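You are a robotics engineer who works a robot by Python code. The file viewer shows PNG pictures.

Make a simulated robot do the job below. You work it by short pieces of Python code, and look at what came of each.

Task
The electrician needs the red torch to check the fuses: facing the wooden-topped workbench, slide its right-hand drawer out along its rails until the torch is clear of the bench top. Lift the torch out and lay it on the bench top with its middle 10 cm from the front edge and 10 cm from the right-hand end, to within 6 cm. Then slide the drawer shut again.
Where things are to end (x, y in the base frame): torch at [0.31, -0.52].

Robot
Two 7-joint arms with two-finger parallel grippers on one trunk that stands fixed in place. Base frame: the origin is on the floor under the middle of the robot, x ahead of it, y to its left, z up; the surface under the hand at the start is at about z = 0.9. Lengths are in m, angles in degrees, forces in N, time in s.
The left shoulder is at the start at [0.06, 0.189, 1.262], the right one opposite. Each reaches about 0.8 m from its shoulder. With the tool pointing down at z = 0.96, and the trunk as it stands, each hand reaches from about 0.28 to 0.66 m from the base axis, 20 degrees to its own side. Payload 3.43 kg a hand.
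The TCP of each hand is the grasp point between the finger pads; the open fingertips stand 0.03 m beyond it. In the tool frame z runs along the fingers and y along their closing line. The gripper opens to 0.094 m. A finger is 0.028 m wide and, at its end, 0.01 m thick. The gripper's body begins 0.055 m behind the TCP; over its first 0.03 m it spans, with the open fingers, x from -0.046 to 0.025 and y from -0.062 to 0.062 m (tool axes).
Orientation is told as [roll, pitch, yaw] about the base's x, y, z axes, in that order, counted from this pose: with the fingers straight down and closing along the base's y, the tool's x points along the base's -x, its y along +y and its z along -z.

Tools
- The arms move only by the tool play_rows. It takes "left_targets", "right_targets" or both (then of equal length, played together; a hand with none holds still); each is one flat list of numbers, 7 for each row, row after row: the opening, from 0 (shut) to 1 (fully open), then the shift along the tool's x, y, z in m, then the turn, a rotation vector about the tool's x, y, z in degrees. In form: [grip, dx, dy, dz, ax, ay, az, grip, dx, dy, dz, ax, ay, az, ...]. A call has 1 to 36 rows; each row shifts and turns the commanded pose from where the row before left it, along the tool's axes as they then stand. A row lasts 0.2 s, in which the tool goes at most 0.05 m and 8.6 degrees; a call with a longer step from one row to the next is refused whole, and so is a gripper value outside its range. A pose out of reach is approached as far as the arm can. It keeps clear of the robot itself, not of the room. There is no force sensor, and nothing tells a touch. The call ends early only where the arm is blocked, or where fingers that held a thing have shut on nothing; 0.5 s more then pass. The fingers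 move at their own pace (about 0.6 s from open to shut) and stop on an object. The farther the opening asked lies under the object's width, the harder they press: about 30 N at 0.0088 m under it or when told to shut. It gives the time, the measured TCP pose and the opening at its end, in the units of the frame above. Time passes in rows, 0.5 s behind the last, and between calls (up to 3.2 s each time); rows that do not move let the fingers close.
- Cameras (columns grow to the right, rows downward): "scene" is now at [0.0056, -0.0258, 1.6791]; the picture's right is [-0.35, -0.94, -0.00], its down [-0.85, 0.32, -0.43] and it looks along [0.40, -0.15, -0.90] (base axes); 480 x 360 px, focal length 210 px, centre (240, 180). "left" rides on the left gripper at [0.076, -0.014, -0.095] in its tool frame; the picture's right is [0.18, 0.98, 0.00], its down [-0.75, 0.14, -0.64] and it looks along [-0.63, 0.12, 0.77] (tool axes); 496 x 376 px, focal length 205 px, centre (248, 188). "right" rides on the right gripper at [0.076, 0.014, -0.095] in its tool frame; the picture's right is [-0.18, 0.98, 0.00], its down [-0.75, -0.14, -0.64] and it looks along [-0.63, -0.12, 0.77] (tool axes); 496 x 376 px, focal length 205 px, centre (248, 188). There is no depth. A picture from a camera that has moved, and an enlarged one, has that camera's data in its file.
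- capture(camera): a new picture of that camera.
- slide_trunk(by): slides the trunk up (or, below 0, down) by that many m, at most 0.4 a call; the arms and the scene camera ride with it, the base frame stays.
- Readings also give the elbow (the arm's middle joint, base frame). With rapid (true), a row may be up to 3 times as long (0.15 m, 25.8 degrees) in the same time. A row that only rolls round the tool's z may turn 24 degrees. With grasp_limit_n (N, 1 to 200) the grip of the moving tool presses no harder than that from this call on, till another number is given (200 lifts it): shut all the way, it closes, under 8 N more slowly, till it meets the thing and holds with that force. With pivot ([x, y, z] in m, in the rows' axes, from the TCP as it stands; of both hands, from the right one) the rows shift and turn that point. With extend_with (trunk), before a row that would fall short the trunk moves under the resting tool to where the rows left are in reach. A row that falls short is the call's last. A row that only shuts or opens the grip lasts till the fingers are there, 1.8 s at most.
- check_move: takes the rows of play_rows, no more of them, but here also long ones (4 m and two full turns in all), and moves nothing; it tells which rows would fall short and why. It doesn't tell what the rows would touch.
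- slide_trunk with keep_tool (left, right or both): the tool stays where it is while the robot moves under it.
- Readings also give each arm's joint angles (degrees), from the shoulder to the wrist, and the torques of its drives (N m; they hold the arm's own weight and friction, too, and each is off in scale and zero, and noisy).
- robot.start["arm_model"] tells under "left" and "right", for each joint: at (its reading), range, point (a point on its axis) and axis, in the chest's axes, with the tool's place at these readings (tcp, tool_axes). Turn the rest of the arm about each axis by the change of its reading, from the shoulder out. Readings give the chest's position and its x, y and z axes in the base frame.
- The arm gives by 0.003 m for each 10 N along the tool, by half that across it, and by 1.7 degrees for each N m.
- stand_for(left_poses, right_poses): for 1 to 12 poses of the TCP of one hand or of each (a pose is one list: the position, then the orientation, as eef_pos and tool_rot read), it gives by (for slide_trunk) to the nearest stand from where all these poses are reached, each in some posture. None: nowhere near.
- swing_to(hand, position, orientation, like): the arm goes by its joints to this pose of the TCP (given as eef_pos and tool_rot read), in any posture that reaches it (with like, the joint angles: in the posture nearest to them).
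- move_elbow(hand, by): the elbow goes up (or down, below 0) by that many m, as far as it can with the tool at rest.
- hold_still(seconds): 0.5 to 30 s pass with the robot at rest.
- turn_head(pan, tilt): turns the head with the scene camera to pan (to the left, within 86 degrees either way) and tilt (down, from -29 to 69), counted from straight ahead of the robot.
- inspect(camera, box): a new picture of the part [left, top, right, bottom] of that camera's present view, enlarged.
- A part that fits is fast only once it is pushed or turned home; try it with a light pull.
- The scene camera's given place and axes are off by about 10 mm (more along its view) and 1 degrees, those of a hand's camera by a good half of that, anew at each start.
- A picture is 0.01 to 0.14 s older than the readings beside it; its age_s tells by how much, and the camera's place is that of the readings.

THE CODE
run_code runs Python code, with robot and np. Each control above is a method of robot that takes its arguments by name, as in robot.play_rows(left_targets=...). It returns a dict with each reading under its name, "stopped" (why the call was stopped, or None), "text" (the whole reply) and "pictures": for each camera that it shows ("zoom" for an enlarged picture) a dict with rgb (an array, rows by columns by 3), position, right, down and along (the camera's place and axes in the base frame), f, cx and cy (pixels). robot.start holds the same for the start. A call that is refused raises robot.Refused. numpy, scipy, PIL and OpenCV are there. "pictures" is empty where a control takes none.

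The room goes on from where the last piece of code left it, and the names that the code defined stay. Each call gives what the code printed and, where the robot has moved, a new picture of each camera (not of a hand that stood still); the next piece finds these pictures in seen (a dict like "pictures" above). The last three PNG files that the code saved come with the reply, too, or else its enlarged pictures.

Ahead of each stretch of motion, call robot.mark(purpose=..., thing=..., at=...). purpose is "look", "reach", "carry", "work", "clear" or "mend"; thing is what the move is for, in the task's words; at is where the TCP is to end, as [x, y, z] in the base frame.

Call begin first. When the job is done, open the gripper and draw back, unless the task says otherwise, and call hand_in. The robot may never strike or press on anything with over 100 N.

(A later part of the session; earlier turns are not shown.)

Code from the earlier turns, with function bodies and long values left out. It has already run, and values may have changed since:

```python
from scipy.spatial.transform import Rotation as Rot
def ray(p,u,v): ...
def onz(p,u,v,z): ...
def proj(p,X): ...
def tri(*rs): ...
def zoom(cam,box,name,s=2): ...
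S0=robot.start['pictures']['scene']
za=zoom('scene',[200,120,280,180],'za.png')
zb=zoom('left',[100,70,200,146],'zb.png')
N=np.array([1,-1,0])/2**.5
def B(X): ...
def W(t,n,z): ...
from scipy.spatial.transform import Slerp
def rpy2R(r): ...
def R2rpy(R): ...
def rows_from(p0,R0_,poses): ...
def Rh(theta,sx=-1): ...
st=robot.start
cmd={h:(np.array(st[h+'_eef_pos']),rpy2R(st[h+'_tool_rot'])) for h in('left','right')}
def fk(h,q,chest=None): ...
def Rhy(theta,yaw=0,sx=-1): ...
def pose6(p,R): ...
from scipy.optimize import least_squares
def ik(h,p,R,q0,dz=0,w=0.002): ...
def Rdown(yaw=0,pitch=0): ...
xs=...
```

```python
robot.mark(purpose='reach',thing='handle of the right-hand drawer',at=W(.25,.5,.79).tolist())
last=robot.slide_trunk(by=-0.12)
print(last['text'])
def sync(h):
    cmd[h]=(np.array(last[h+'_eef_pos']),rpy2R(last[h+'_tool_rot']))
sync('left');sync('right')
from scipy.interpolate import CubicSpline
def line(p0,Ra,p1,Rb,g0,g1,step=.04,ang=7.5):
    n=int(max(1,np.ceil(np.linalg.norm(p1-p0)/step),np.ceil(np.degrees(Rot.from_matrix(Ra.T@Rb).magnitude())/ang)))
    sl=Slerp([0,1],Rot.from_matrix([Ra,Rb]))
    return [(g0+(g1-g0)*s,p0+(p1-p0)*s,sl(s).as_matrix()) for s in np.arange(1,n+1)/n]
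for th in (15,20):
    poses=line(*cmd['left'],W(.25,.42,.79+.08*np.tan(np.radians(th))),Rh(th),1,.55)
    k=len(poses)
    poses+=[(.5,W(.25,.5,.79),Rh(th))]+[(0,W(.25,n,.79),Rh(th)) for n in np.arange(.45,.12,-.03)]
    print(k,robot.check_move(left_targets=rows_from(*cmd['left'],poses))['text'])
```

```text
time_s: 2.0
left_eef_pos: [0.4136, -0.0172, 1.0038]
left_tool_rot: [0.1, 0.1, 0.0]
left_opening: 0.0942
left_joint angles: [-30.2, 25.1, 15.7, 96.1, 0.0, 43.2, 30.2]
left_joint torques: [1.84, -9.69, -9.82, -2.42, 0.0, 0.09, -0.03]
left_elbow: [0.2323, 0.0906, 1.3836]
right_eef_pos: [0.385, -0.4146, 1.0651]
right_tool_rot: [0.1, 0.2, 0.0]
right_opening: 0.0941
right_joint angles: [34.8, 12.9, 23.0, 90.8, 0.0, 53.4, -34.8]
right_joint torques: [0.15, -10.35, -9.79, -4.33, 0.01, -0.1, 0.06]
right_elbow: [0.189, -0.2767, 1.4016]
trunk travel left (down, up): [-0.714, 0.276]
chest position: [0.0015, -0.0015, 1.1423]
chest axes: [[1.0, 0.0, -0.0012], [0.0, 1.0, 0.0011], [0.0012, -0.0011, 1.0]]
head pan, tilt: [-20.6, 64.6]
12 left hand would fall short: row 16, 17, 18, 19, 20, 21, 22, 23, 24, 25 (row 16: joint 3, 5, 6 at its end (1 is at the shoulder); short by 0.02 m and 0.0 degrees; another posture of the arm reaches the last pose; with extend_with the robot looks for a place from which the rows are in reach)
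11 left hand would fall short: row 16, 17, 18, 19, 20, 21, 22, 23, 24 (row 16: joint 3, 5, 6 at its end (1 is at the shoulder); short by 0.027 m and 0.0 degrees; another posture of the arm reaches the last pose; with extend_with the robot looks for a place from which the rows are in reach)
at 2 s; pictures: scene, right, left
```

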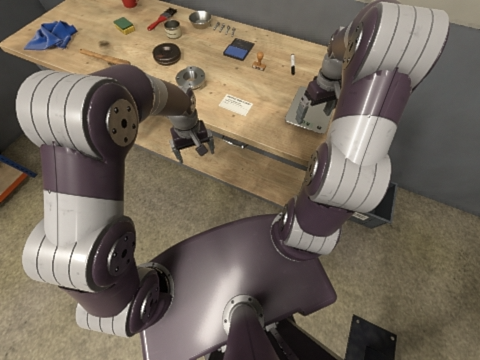

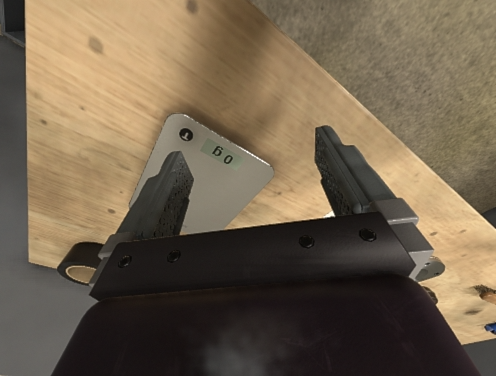

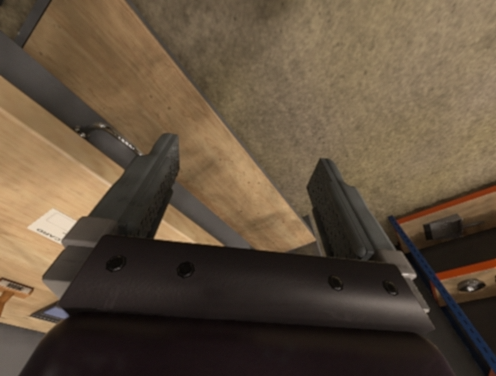

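```python
zb2=zoom('left',[60,100,160,176],'zb2.png')
za2=zoom('scene',[200,110,280,170],'za2.png')
q0=np.array(last['left_joint angles']);ch=np.array(last['chest position'])
th=18
pre=W(.25,.40,.79+.10*np.tan(np.radians(th)))
q1,e,a,P=ik('left',pre,Rh(th),np.array([-31,65,28,88,-14,-75,89.]),-.12);print(q1,e,a)
for s in np.linspace(0,1,11):
    P,Q=fk('left',q0+(q1-q0)*s,ch);print(round(s,1),B(P[-1]),B(Q[:,2]),B(P[3]))
```

```text
[-30.6684  65.3352  30.3822  90.2987 -13.94   -77.7312  88.4899] 4.489069133438912e-07 4.429767032577791e-05
0.0 [0.2797 0.3026 1.0058] [-0.0003  0.0001 -1.    ] [0.2262 0.0991 1.3842]
0.1 [0.2892 0.3298 0.9721] [ 0.0438  0.1179 -0.9921] [0.2308 0.1172 1.3662]
0.2 [0.2959 0.3542 0.9416] [ 0.0781  0.2363 -0.9685] [0.2349 0.1337 1.3468]
0.3 [0.2996 0.3753 0.9143] [ 0.1013  0.3534 -0.93  ] [0.2386 0.1485 1.3261]
0.4 [0.3    0.3927 0.8905] [ 0.1125  0.467  -0.8771] [0.2418 0.1615 1.3043]
0.5 [0.2973 0.406  0.8701] [ 0.1119  0.5748 -0.8106] [0.2444 0.1726 1.2814]
0.6 [0.2916 0.4149 0.8534] [ 0.1008  0.6744 -0.7315] [0.2466 0.1818 1.2578]
0.7 [0.2836 0.4189 0.8404] [ 0.0811  0.7636 -0.6406] [0.2482 0.189  1.2336]
0.8 [0.2737 0.4178 0.831 ] [ 0.0555  0.8405 -0.539 ] [0.2492 0.1941 1.2089]
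0.9 [0.2627 0.4114 0.8253] [ 0.0273  0.9034 -0.4279] [0.2498 0.1971 1.184 ]
1.0 [0.2513 0.3996 0.8231] [-0.      0.9511 -0.309 ] [0.2497 0.1981 1.159 ]
at 2 s; pictures: zb2.png, za2.png
```

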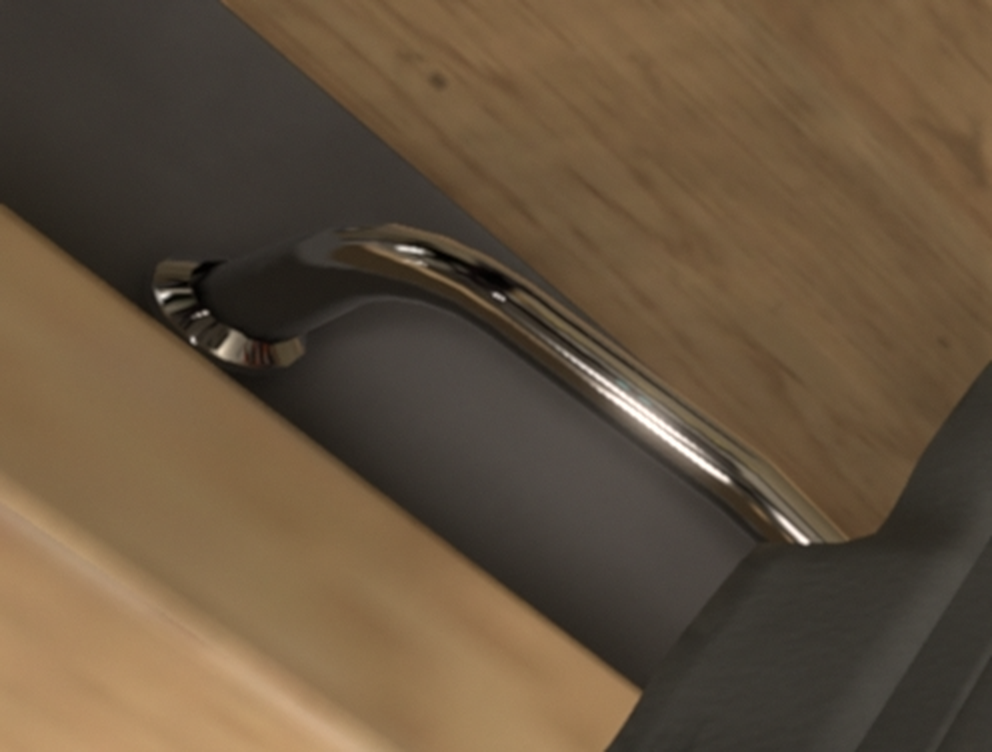

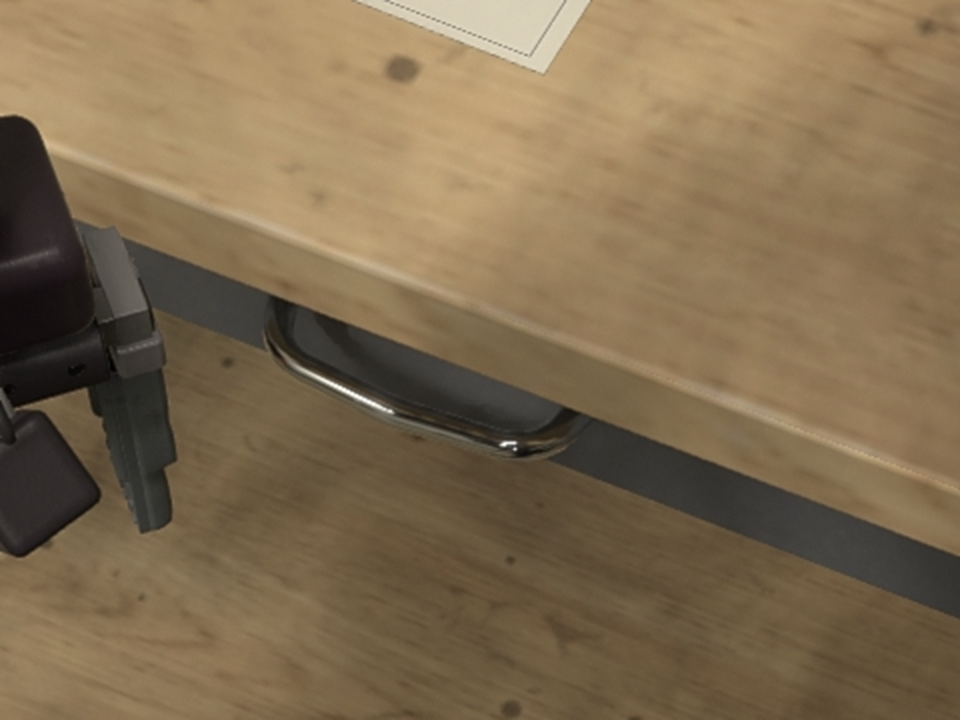

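```python
X,e=tri(ray(zb,585,497),ray(zb2,733,474));print('left pair',B(X),e)
X,e=tri(ray(za,402,463),ray(za2,393,413));print('scene pair',B(X),e)
for z in (.87,.86,.855,.85): print(z,B(onz(zb,280,360,z)),B(onz(zb2,400,510,z)))
print(B(onz(zb2,0,497,.9)),B(onz(zb2,370,745,.9)))
def jpath(h,qa,qb,g0,g1,n,pend=None):
    out=[];P0,Q0=fk(h,qa,ch);off=cmd[h][0]-P0[-1]
    off1=off if pend is None else pend-fk(h,qb,ch)[0][-1]
    for s in np.arange(1,n+1)/n:
        P,Q=fk(h,qa+(qb-qa)*s,ch);out.append((g0+(g1-g0)*s,P[-1]+off*(1-s)+off1*s,Q))
    return out
for th in (15,18):
  pre=W(.25,.41,.79+.10*np.tan(np.radians(th)))
  q1,e,a,P=ik('left',pre,Rh(th),np.array([-31,65,28,88,-14,-75,89.]),-.12)
  poses=jpath('left',q0,q1,1,.55,13,pre)
  rw=np.array(rows_from(*cmd['left'],poses)).reshape(-1,7);print(np.linalg.norm(rw[:,1:4],axis=1).max(),np.linalg.norm(rw[:,4:],axis=1).max())
  poses+=[(.5,W(.25,.5,.79),Rh(th))]+[(0,W(.25,n,.79),Rh(th)) for n in np.arange(.45,.12,-.03)]
  print(robot.check_move(left_targets=rows_from(*cmd['left'],poses))['text'])
```

```text
left pair [0.2498 0.5101 0.7929] [np.float64(0.0006933612497069984), np.float64(0.0006933612497072412)]
scene pair [0.2376 0.4976 0.7896] [np.float64(1.8855071291629513e-05), np.float64(1.8855071291595157e-05)]
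0.87 [0.2001 0.4882 0.87  ] [0.2205 0.4859 0.87  ]
0.86 [0.1996 0.4948 0.86  ] [0.2207 0.4958 0.86  ]
0.855 [0.1994 0.498  0.855 ] [0.2207 0.5008 0.855 ]
0.85 [0.1991 0.5013 0.85  ] [0.2208 0.5057 0.85  ]
[0.1946 0.4905 0.9   ] [0.2362 0.4892 0.9   ]
0.03603391459802877 7.825831439772258
every row is in reach
0.03426670619792091 7.600238482150241
left hand would fall short: row 17, 18, 19, 20, 21, 22, 23, 24, 25, 26 (row 17: joint 3, 5, 6 at its end (1 is at the shoulder); short by 0.008 m and 0.0 degrees; another posture of the arm reaches the last pose; with extend_with the robot looks for a place from which the rows are in reach)
at 2 s; pictures: scene
```

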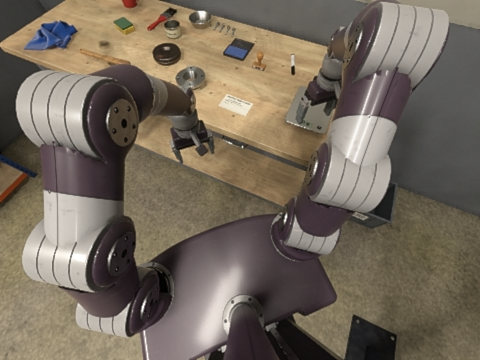

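```python
th=15
for npre in (.40,.38,.36):
    pre=W(.25,npre,.793+(.51-npre)*np.tan(np.radians(th)))
    q1,e,a,P=ik('left',pre,Rh(th),np.array([-31,65,30,90,-14,-80,89.]),-.12)
    pts=np.array([[x,y,z] for x in(-.014,.014) for y in (-.06,.06) for z in (.03,)]+[[x,y,-.055] for x in(-.046,.025) for y in (-.065,.065)]+[[.1,-.014,-.08]])
    mx=max(((fk('left',q0+(q1-q0)*s,ch)[0][-1]+pts@fk('left',q0+(q1-q0)*s,ch)[1].T)@N).max() for s in np.linspace(0,1,21))
    print(npre,q1.round(1),mx)
```

```text
0.4 [-30.5  67.2  30.6  88.9 -14.1 -81.4  88.3] 0.48578546922802307
0.38 [-29.5  65.1  32.8  92.3 -15.  -84.8  87.3] 0.4722836724226516
0.36 [-28.3  63.2  35.   95.6 -16.1 -88.1  86.1] 0.45966881128784787
at 2 s; pictures: none, as the robot has not moved
```

```python
npre=.365
pre=W(.25,npre,.793+(.51-npre)*np.tan(np.radians(th)))
q1,e,a,P=ik('left',pre,Rh(th),np.array([-31,65,30,90,-14,-80,89.]),-.12)
robot.mark(purpose='reach',thing='handle of the right-hand drawer',at=W(.25,.503,.795).tolist())
last=robot.swing_to(hand='left',position=pre.tolist(),orientation=R2rpy(Rh(th)).tolist(),like=q1.tolist())
print(last['text']);print(B(last['left_eef_pos']),B(pre))
L2=robot.capture(camera='left')['pictures']['left']
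print(proj(L2,W(.25,.51,.793)))
u,v=proj(L2,W(.25,.51,.793))
zb3=zoom('left',[int(u-80),max(0,int(v-60)),int(u+80),max(0,int(v-60))+120],'zb3.png')
```

```text
time_s: 5.4
left_eef_pos: [0.4349, -0.0801, 0.8325]
left_tool_rot: [-74.9, -0.1, 45.0]
left_opening: 0.0942
left_joint angles: [-28.9, 62.6, 35.4, 94.9, -15.5, -87.5, 86.4]
left_joint torques: [2.25, -11.13, -6.73, 0.75, -0.14, -1.0, -0.06]
left_elbow: [0.3153, 0.046, 1.1594]
right_eef_pos: [0.3847, -0.414, 1.0648]
right_tool_rot: [0.1, 0.2, 0.0]
right_opening: 0.0941
right_joint angles: [34.7, 12.2, 24.2, 90.0, 0.0, 53.7, -34.7]
right_joint torques: [0.4, -10.7, -10.01, -4.07, 0.06, -0.05, 0.03]
right_elbow: [0.1867, -0.2766, 1.4038]
trunk travel left (down, up): [-0.714, 0.276]
chest position: [0.0016, -0.0015, 1.1406]
chest axes: [[1.0, 0.0, -0.0015], [0.0, 1.0, 0.0012], [0.0015, -0.0012, 1.0]]
head pan, tilt: [-20.6, 64.6]
[0.2509 0.3642 0.8325] [0.25   0.365  0.8319]
[248.0103 101.517 ]
at 5 s; pictures: scene, left, zb3.png
```

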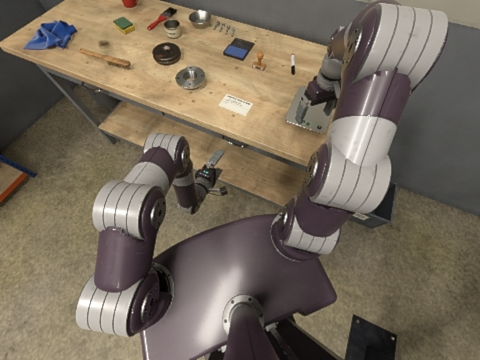

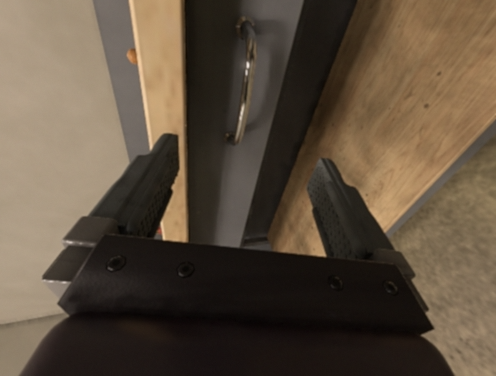

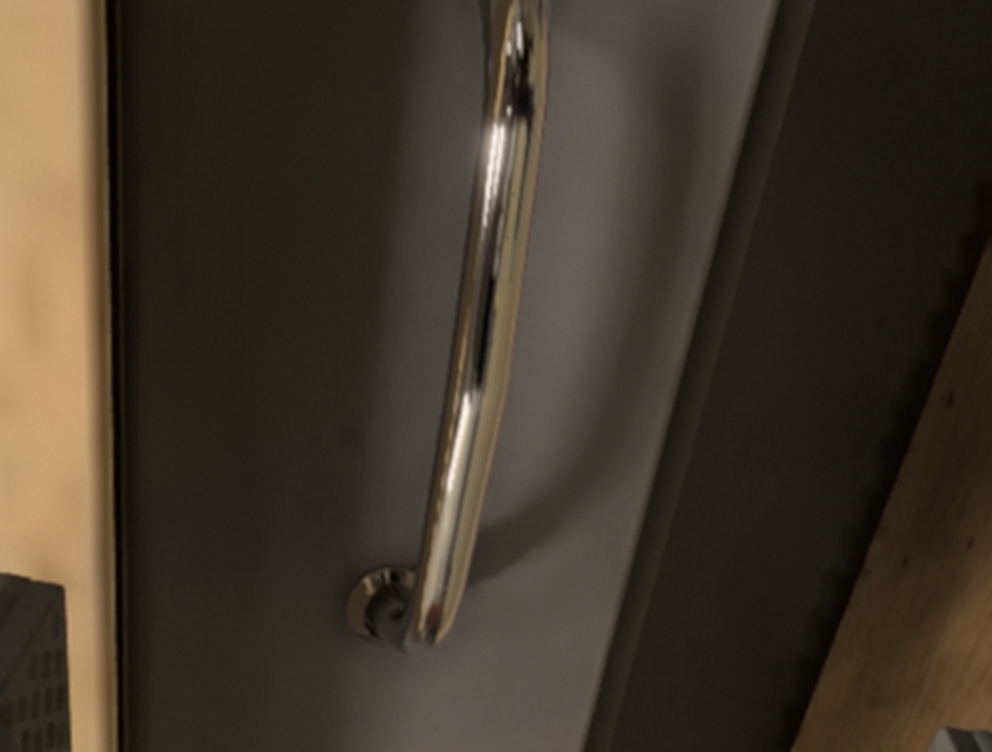

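```python
X,e=tri(ray(zb,585,497),ray(zb2,733,474),ray(zb3,477,390));print('mid',B(X),e)
X,e=tri(ray(zb2,228,305),ray(L2,245,28));print('foot',B(X),e)
print(B(onz(zb3,388,607,.793)),B(onz(zb2,228,305,.793)))
def onn(p,u,v,n):
    o,d=ray(p,u,v); return o+d*(n-o@N)/(d@N)
print('front bottom',B(onn(zb3,773,0,.54)),B(onn(zb3,585,745,.54)))
print('top lower edge',B(onn(zb3,108,0,.49)),B(onn(zb3,120,745,.49)))
# front-edge direction from the right camera
print(B(onz(seen['right'],250,0,.9)),B(onz(seen['right'],496,238,.9)),B(onz(seen['right'],26,0,.9)),B(onz(seen['right'],29,262,.9)))
zb4=zoom('left',[205,0,285,60],'zb4.png')
```

```text
mid [0.25   0.5066 0.7976] [np.float64(0.0006035153396989024), np.float64(0.001298883112152751), np.float64(0.0011668252266808683)]
foot [0.1862 0.5437 0.7995] [np.float64(2.047506158310402e-05), np.float64(2.047506158319083e-05)]
[0.3247 0.563  0.793 ] [0.1855 0.55   0.793 ]
front bottom [0.1876 0.54   0.7435] [0.3501 0.54   0.7409]
top lower edge [0.2006 0.49   0.862 ] [0.3182 0.49   0.8609]
[-0.0692  0.4892  0.9   ] [0.5559 0.4995 0.9   ] [-0.2409  0.6071  0.9   ] [-0.2368  1.1533  0.9   ]
at 5 s; pictures: zb4.png
```

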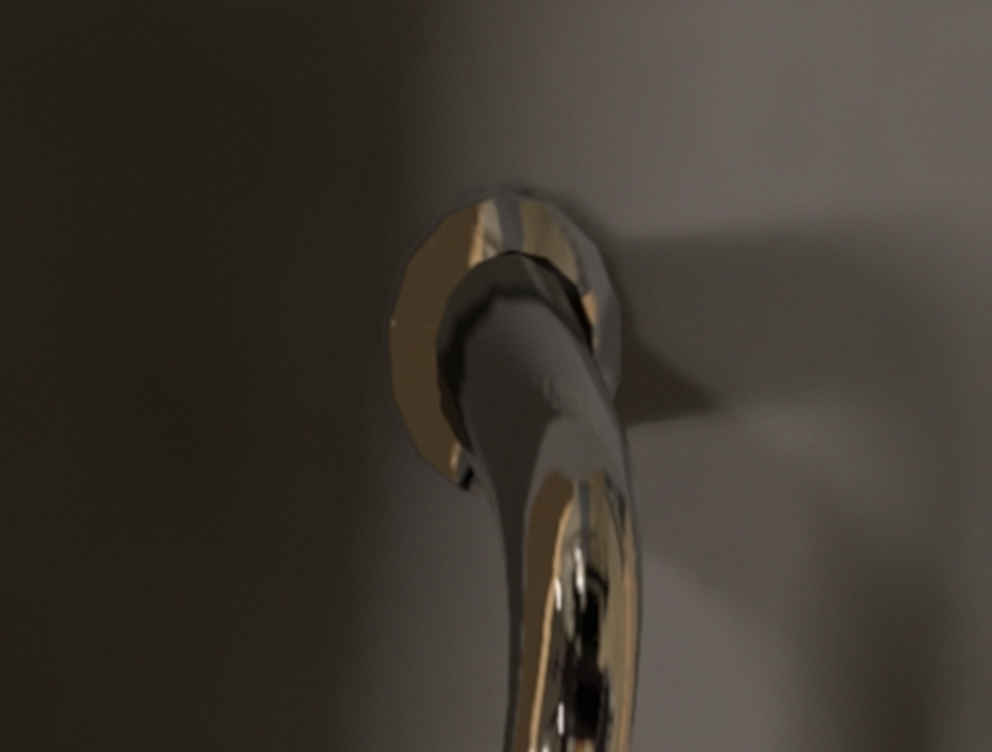

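```python
cmd['left']=(pre,Rh(th))
def play(h,poses,**kw):
    global last
    last=robot.play_rows(**{h+'_targets':rows_from(*cmd[h],poses)},**kw)
    cmd[h]=(poses[-1][1],poses[-1][2])
    print('stopped',last['stopped'],'t',last['time_s'],'pos',B(last[h+'_eef_pos']),'cmd',B(cmd[h][0]),'rot',last[h+'_tool_rot'],'open',last[h+'_opening'],'q',last[h+'_joint angles'],'tq',last[h+'_joint torques'])
    return last
G=W(.25,.501,.799)
fr=[.12,.32,.54,.74,.89,.97,1]
gs=[.85,.65,.5,.45,.45,.45,.45]
poses=[(g,pre+(G-pre)*s,Rh(th)) for g,s in zip(gs,fr)]+[(0,G,Rh(th))]
robot.mark(purpose='reach',thing='handle of the right-hand drawer',at=G.tolist())
play('left',poses);
z=zoom('left',[160,80,340,216],'g.png')
print(robot.check_move(left_targets=rows_from(*cmd['left'],[(0,G-N*d,Rh(th)) for d in np.arange(.03,.37,.03)]))['text'])
```

```text
stopped None t 7.8 pos [0.2497 0.501  0.8   ] cmd [0.25  0.501 0.799] rot [-75.1, -0.3, 44.8] open 0.0134 q [-34.4, 79.3, 20.1, 68.2, -11.5, -63.2, 92.3] tq [2.62, -11.38, -7.51, -0.53, 0.14, -0.17, 0.02]
every row is in reach
at 8 s; pictures: scene, left, g.png
```

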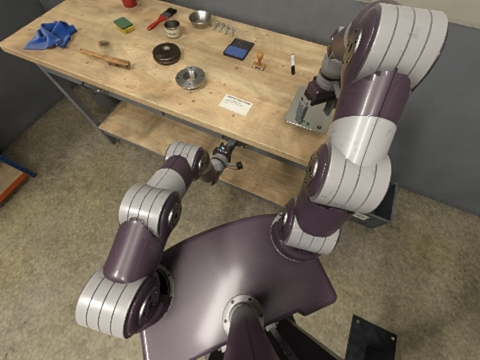

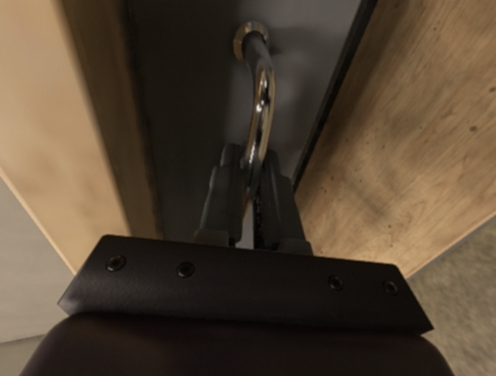

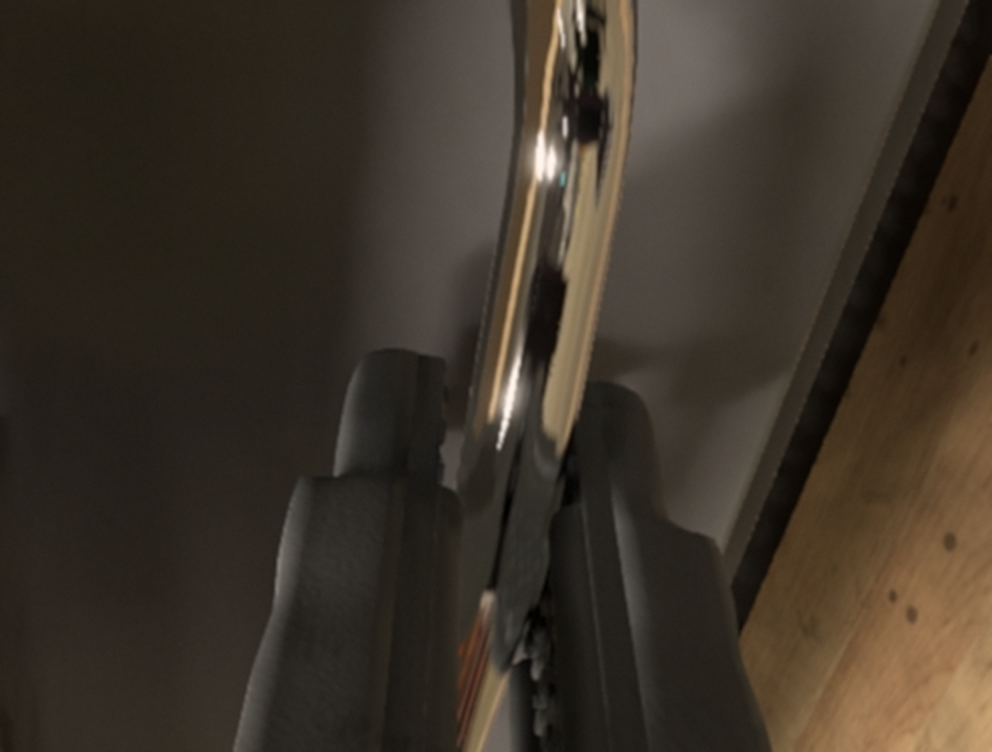

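```python
def ease(n): 
    s=np.arange(1,n+1)/n; return (1-np.cos(np.pi*s))/2
G=W(.25,.501,.80)
robot.mark(purpose='work',thing='right-hand drawer',at=(G-N*.22).tolist())
play('left',[(0,G-N*.22*s,Rh(th)) for s in ease(14)]);
z1=zoom('scene',[140,100,340,250],'d1.png')
```

```text
stopped None t 11.0 pos [0.2476 0.2827 0.8009] cmd [0.25  0.281 0.8  ] rot [-75.0, -0.6, 44.4] open 0.0111 q [-21.7, 67.2, 44.8, 94.8, -23.3, -99.8, 78.8] tq [3.89, -8.52, -3.8, 2.55, 0.33, -0.86, 0.21]
at 11 s; pictures: scene, left, d1.png
```

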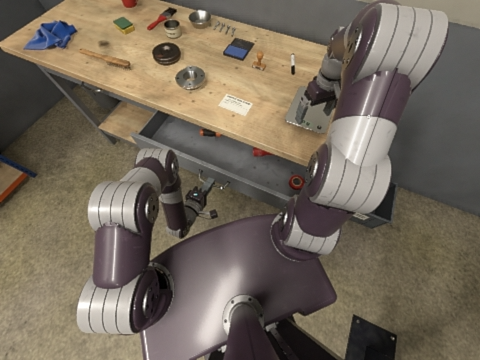

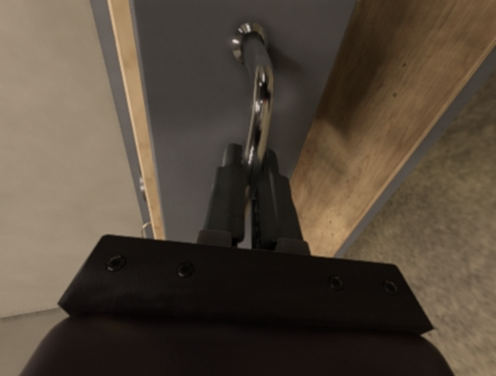

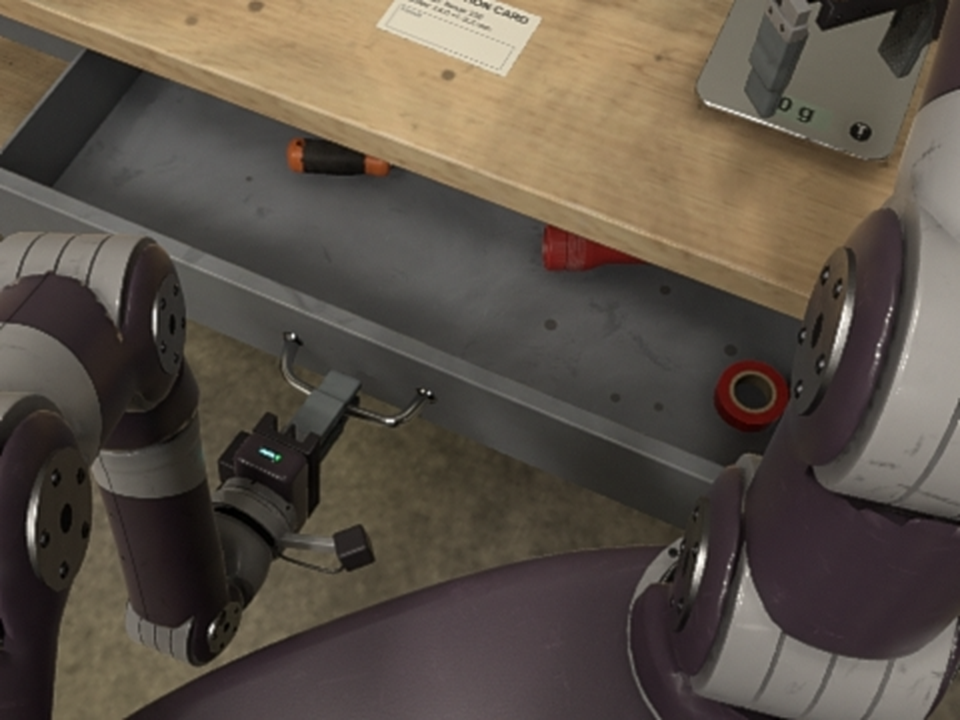

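```python
z2=zoom('scene',[240,130,300,175],'d2.png')
for uv in [(548,247),(590,248),(635,252)]:
    print(B(onz(z1,*uv,.775)))
print('feet',B(onz(z1,292,338,.8)),B(onz(z1,425,395,.8)))
print('front top',B(onz(z1,0,172,.855)),B(onz(z1,715,468,.855)))
print('floor left',B(onz(z1,57,186,.75)),B(onz(z1,140,75,.75)),'side top',B(onz(z1,2,150,.845)),B(onz(z1,85,52,.845)))
z3=zoom('right',[200,0,496,224],'d3.png')
```

```text
[0.1397 0.5116 0.775 ]
[0.1041 0.5266 0.775 ]
[0.0649 0.5396 0.775 ]
feet [0.2977 0.3217 0.8   ] [0.1714 0.3204 0.8   ]
front top [0.5815 0.3377 0.855 ] [-0.0642  0.3341  0.855 ]
floor left [0.6096 0.3939 0.75  ] [0.6122 0.547  0.75  ] side top [0.6026 0.3626 0.845 ] [0.6    0.4878 0.845 ]
at 11 s; pictures: d2.png, d3.png
```

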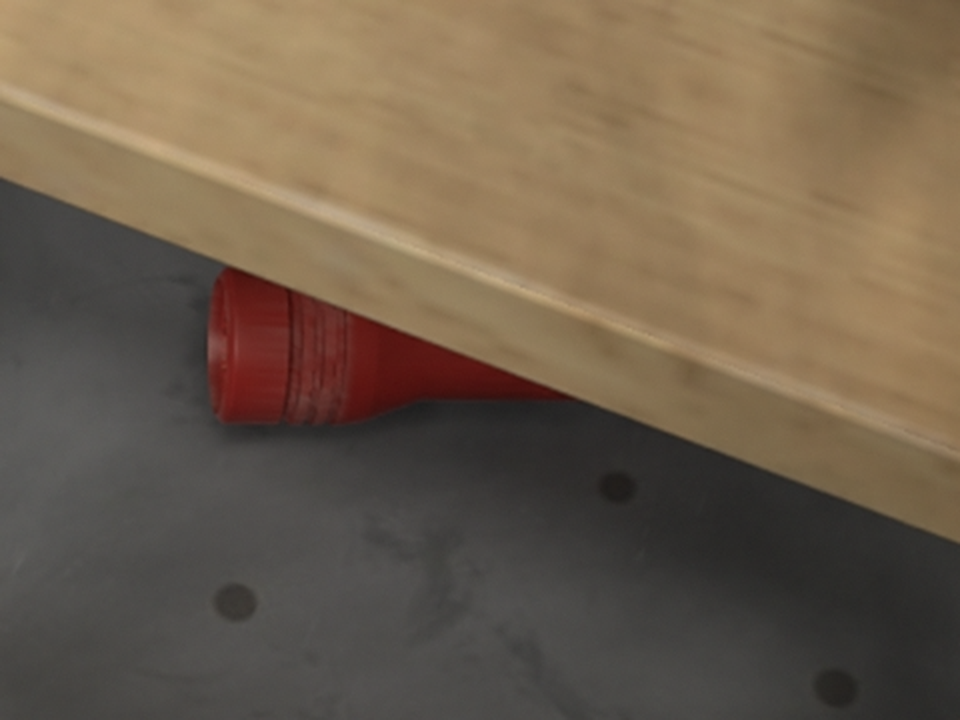

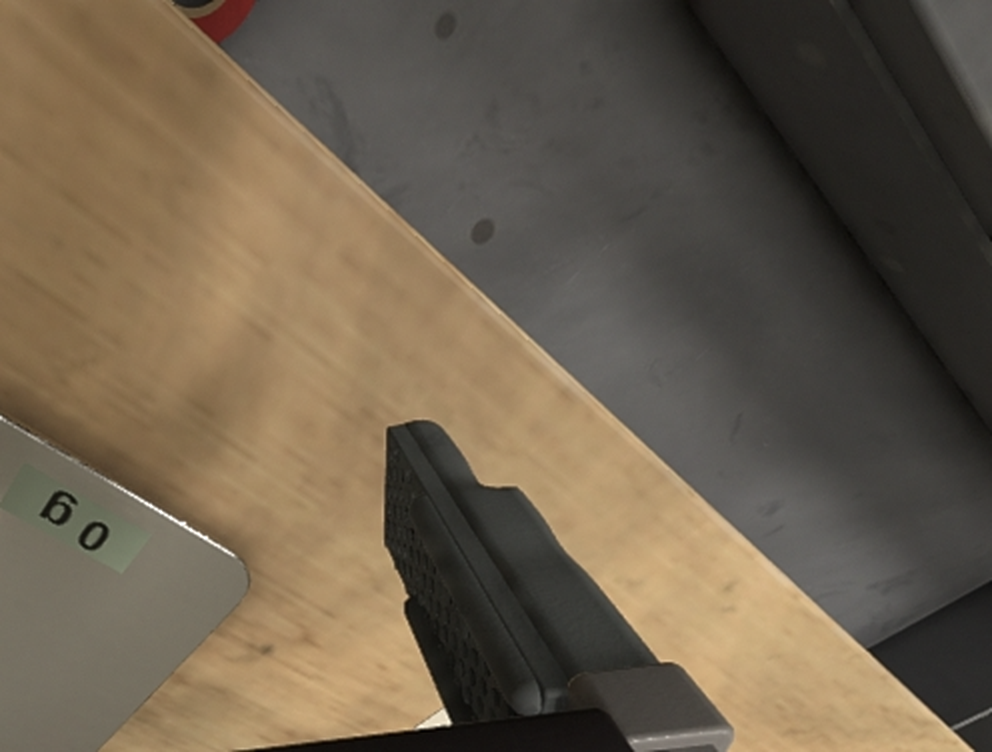

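```python
sync('right')
import re
for t_ in (-.13,-.06,0,.06):
  for z in (.95,.9,.85,.8,.75):
    ns=np.arange(.26,.05,-.02)
    res=[]
    for pitch in (25,45):
      yaw=-45 if t_>-.1 else -60
      R=Rdown(0,pitch)
      poses=[(0,np.array([.33,-.3,z+.03]),Rdown(0,10)),(0,np.array([.25,-.27,z]),Rdown(0,25))]+[(0,W(t_,n,z),R) for n in ns]
      tx=robot.check_move(right_targets=rows_from(*cmd['right'],poses))['text']
      m=re.search(r'\(row (\d+): ([^;]*);([^;]*)',tx)
      res.append('ok' if not m else (round(ns[int(m[1])-3],2) if int(m[1])>2 else 'pre',m[2][:36],m[3]))
    print(t_,z,res)
```

```text
-0.13 0.95 [(np.float64(0.26), "the arm would meet the robot's body", ' short by 0.084 m and 0.0 degrees'), (np.float64(0.26), "the arm would meet the robot's body", ' short by 0.083 m and 10.0 degrees')]
-0.13 0.9 [(np.float64(0.26), "the arm would meet the robot's body", ' short by 0.061 m and 0.0 degrees'), (np.float64(0.26), "the arm would meet the robot's body", ' short by 0.045 m and 6.0 degrees')]
-0.13 0.85 [(np.float64(0.24), "the arm would meet the robot's body", ' short by 0.016 m and 0.0 degrees'), (np.float64(0.22), "the arm would meet the robot's body", ' short by 0.014 m and 0.0 degrees')]
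-0.13 0.8 [(np.float64(0.22), "the arm would meet the robot's body", ' short by 0.02 m and 0.0 degrees'), (np.float64(0.2), "the arm would meet the robot's body", ' short by 0.02 m and 0.0 degrees')]
-0.13 0.75 [(np.float64(0.22), "the arm would meet the robot's body", ' short by 0.014 m and 0.0 degrees'), (np.float64(0.14), "the arm would meet the robot's body", ' short by 0.014 m and 0.0 degrees')]
-0.06 0.95 [(np.float64(0.26), "the arm would meet the robot's body", ' short by 0.038 m and 0.0 degrees'), (np.float64(0.26), "the arm would meet the robot's body", ' short by 0.038 m and 6.0 degrees')]
-0.06 0.9 [(np.float64(0.26), "the arm would meet the robot's body", ' short by 0.063 m and 0.0 degrees'), (np.float64(0.26), "the arm would meet the robot's body", ' short by 0.028 m and 5.0 degrees')]
-0.06 0.85 [(np.float64(0.26), "the arm would meet the robot's body", ' short by 0.066 m and 0.0 degrees'), (np.float64(0.26), "the arm would meet the robot's body", ' short by 0.027 m and 5.0 degrees')]
-0.06 0.8 [(np.float64(0.22), "the arm would meet the robot's body", ' short by 0.02 m and 0.0 degrees'), (np.float64(0.26), "the arm would meet the robot's body", ' short by 0.02 m and 4.0 degrees')]
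-0.06 0.75 [(np.float64(0.2), "the arm would meet the robot's body", ' short by 0.01 m and 0.0 degrees'), (np.float64(0.08), 'the arm would meet the other arm', ' short by 0.01 m and 0.0 degrees')]
0 0.95 [(np.float64(0.24), "the arm would meet the robot's body", ' short by 0.007 m and 0.0 degrees'), (np.float64(0.24), "the arm would meet the robot's body", ' short by 0.008 m and 0.0 degrees')]
0 0.9 [(np.float64(0.26), "the arm would meet the robot's body", ' short by 0.039 m and 0.0 degrees'), (np.float64(0.22), "the arm would meet the robot's body", ' short by 0.004 m and 0.0 degrees')]
0 0.85 [(np.float64(0.26), "the arm would meet the robot's body", ' short by 0.042 m and 0.0 degrees'), (np.float64(0.22), "the arm would meet the robot's body", ' short by 0.004 m and 0.0 degrees')]
0 0.8 [(np.float64(0.22), "the arm would meet the robot's body", ' short by 0.02 m and 0.0 degrees'), (np.float64(0.2), "the arm would meet the robot's body", ' short by 0.019 m and 0.0 degrees')]
0 0.75 [(np.float64(0.14), "the arm would meet the robot's body", ' short by 0.013 m and 0.0 degrees'), 'ok']
0.06 0.95 [(np.float64(0.18), "the arm would meet the robot's body", ' short by 0.007 m and 0.0 degrees'), (np.float64(0.18), "the arm would meet the robot's body", ' short by 0.01 m and 0.0 degrees')]
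0.06 0.9 [(np.float64(0.22), "the arm would meet the robot's body", ' short by 0.012 m and 0.0 degrees'), (np.float64(0.16), "the arm would meet the robot's body", ' short by 0.004 m and 0.0 degrees')]
0.06 0.85 [(np.float64(0.22), "the arm would meet the robot's body", ' short by 0.014 m and 0.0 degrees'), (np.float64(0.16), "the arm would meet the robot's body", ' short by 0.005 m and 0.0 degrees')]
0.06 0.8 [(np.float64(0.2), "the arm would meet the robot's body", ' short by 0.005 m and 0.0 degrees'), (np.float64(0.14), "the arm would meet the robot's body", ' short by 0.022 m and 0.0 degrees')]
0.06 0.75 [(np.float64(0.08), "the arm would meet the robot's body", ' short by 0.012 m and 0.0 degrees'), (np.float64(0.12), 'the arm would meet the other arm', ' short by 0.019 m and 0.0 degrees')]
at 11 s; pictures: scene
```

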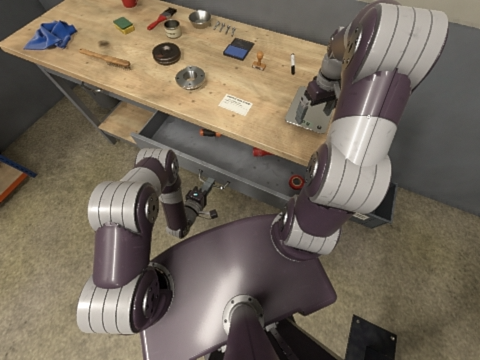

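```python
p0=cmd['left'][0];p1=W(.247,.171,.8005)
robot.mark(purpose='work',thing='right-hand drawer',at=p1.tolist())
play('left',[(0,p0+(p1-p0)*s,Rh(th)) for s in ease(9)]);
z1=zoom('scene',[140,110,340,260],'d1.png')
z2=zoom('scene',[235,140,307,194],'d2.png')
z3=zoom('right',[200,0,496,224],'d3.png')
```

```text
stopped None t 13.1 pos [0.2482 0.1732 0.8004] cmd [0.247  0.171  0.8005] rot [-75.0, -0.6, 44.4] open 0.0111 q [4.0, 69.7, 56.0, 97.4, -49.2, -104.1, 56.9] tq [1.3, -5.22, 1.29, 5.49, -1.28, -0.52, 0.25]
at 13 s; pictures: scene, left, d1.png, d2.png, d3.png
```

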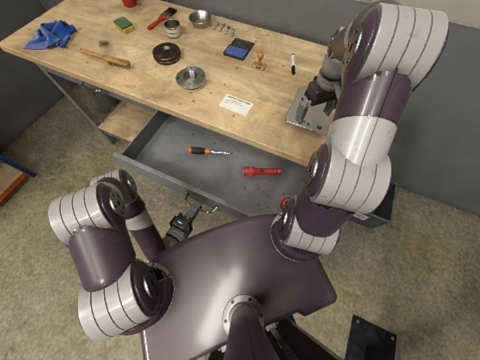

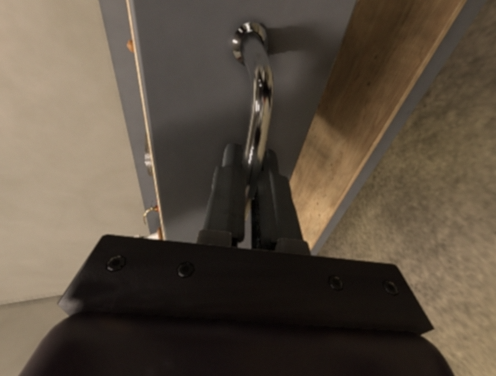

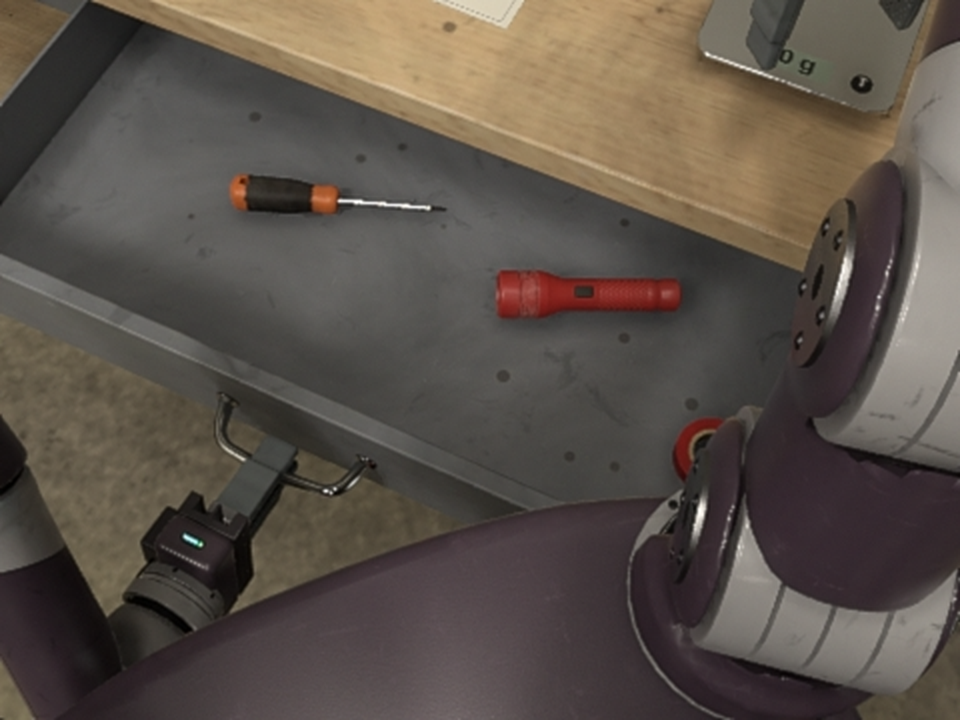

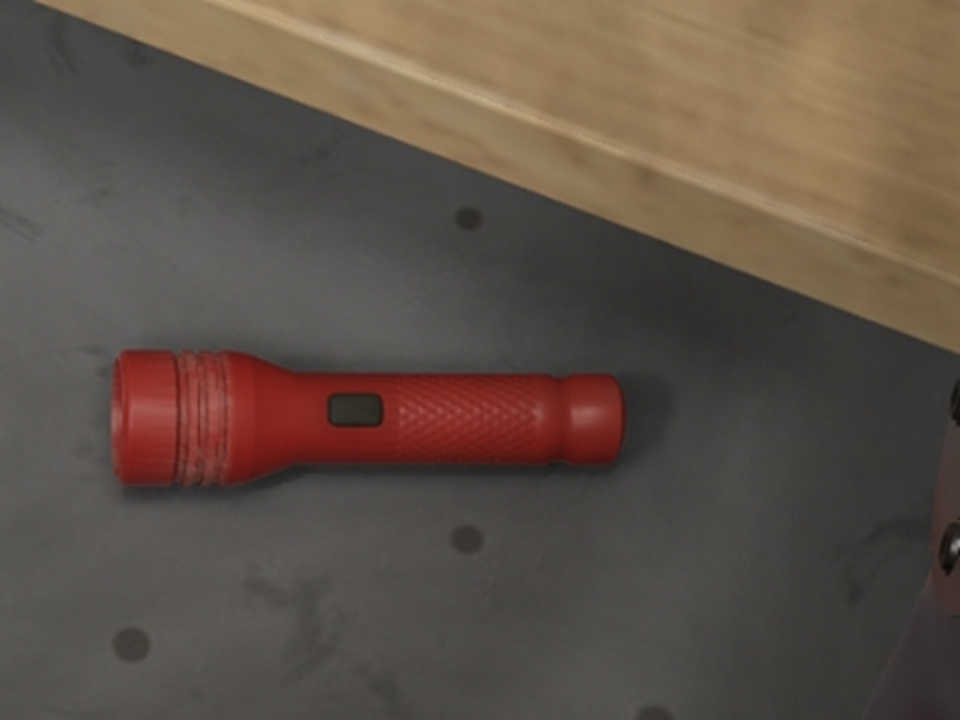

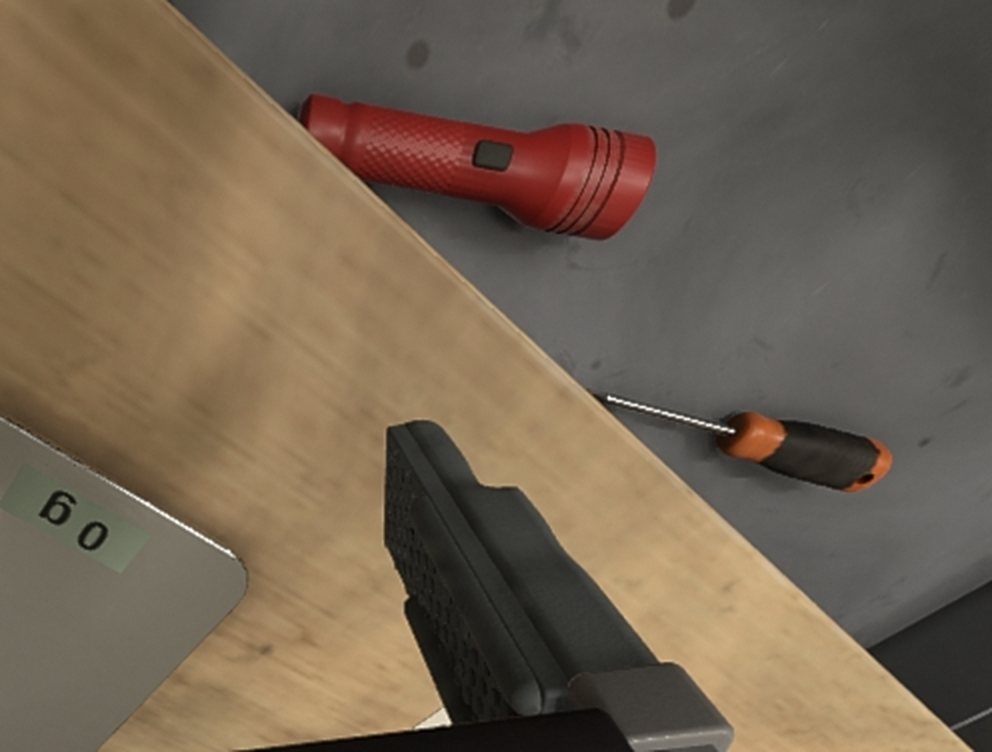

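```python
def cs(p):
    q=dict(p);q['position']=np.array(p['position'])+W(.010,.009,0);return q
X,e=tri(ray(cs(z2),355,410),ray(z3,492,155));print('switch',B(X),e)
X,e=tri(ray(cs(z2),467,539),ray(z3,417,53));print('spot',B(X),e)
X,e=tri(ray(cs(z2),131,645),ray(z3,681,5));print('spot',B(X),e)
X,e=tri(ray(cs(z1),191,217),ray(z3,923,442));print('spot',B(X),e)
X,e=tri(ray(cs(z1),338,201),ray(z3,735,432));print('scr',B(X),e)
# the same floor spot before/after the 0.1095 m pull in the right camera
o,d=ray(z3,483,231); X,e=tri((o-N*.1095,d),ray(z3,681,5));print('spot by motion',B(X),e)
o,d=ray(z3,770,510); X,e=tri((o-N*.1095,d),ray(z3,923,442));print('spot2 by motion?',B(X),e)
o,d=ray(z1,550,325-48); X,e=tri((o-N*.1095,d),ray(z1,503,376));print('scene spot by motion',B(X),e)
for z in (.77,.78):
  print(z,'head',B(onz(cs(z2),120,417,z)),'tail',B(onz(cs(z2),626,419,z)),'r: head',B(onz(z3,632,187,z)),'tail',B(onz(z3,305,127,z)),'mid',B(onz(z3,465,160,z)))
  print('dia',np.linalg.norm(onz(z2,450,374,z)-onz(z2,450,464,z)),np.linalg.norm(onz(z2,150,351,z)-onz(z2,150,485,z)))
print(B(onz(z3,165,0,.9)),B(onz(z3,970,750,.9)))
```

```text
switch [0.0831 0.4437 0.7754] [np.float64(0.0017593807643667783), np.float64(0.001759380764366675)]
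spot [0.0357 0.4328 0.7417] [np.float64(0.0024432430534436704), np.float64(0.0024432430534437246)]
spot [0.1202 0.3542 0.7419] [np.float64(0.0015307635856703374), np.float64(0.0015307635856702667)]
spot [0.4567 0.3811 0.7385] [np.float64(0.0032306974380528534), np.float64(0.0032306974380528794)]
scr [0.3325 0.4482 0.7534] [np.float64(0.0020518361314368506), np.float64(0.002051836131436776)]
spot by motion [0.1194 0.3528 0.7388] [np.float64(0.0005308383370443272), np.float64(0.000530838337044273)]
spot2 by motion? [0.5934 0.3416 0.6075] [np.float64(0.013197445290207548), np.float64(0.01319744529020767)]
scene spot by motion [0.1134 0.3491 0.734 ] [np.float64(0.00032119822970571525), np.float64(0.00032119822970557105)]
0.77 head [0.1523 0.4142 0.77  ] tail [0.0057 0.48   0.77  ] r: head [0.1492 0.4127 0.77  ] tail [0.0041 0.4837 0.77  ] mid [0.0745 0.4508 0.77  ]
dia 0.03229146176166368 0.048019491624668856
0.78 head [0.1504 0.4093 0.78  ] tail [0.0056 0.4744 0.78  ] r: head [0.1436 0.415  0.78  ] tail [0.0023 0.4842 0.78  ] mid [0.0709 0.4521 0.78  ]
dia 0.03188172363500888 0.047410184536422775
[-0.0703  0.4901  0.9   ] [0.4918 0.4909 0.9   ]
at 13 s; pictures: none, as the robot has not moved
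```

```python
p0=cmd['left'][0];p1=W(.247,.135,.8005)
print(robot.check_move(left_targets=rows_from(*cmd['left'],[(0,p0+(p1-p0)*s,Rh(th)) for s in (.25,.5,.75,1)]))['text'])
robot.mark(purpose='work',thing='right-hand drawer',at=p1.tolist())
play('left',[(0,p0+(p1-p0)*s,Rh(th)) for s in (.2,.5)])
if np.array(last['left_eef_pos'])@N-cmd['left'][0]@N<.004 and not last['stopped']:
    play('left',[(0,p0+(p1-p0)*s,Rh(th)) for s in (.78,1)])
z2=zoom('scene',[235,140,307,194],'d2.png')
z3=zoom('right',[200,0,496,224],'d3.png')
```

```text
every row is in reach
stopped None t 14.0 pos [0.2499 0.1546 0.8006] cmd [0.247  0.153  0.8005] rot [-75.0, -0.6, 44.4] open 0.0111 q [12.3, 70.2, 57.5, 97.3, -56.2, -100.6, 51.8] tq [1.09, -4.89, 1.43, 5.38, -1.71, -0.27, 0.19]
stopped None t 14.9 pos [0.2488 0.1356 0.8004] cmd [0.247  0.135  0.8005] rot [-74.8, -0.6, 44.3] open 0.0111 q [24.3, 70.6, 58.6, 97.1, -65.3, -93.6, 46.4] tq [1.98, -5.81, 1.08, 5.63, -1.88, -1.16, 0.2]
at 15 s; pictures: scene, left, d2.png, d3.png
```

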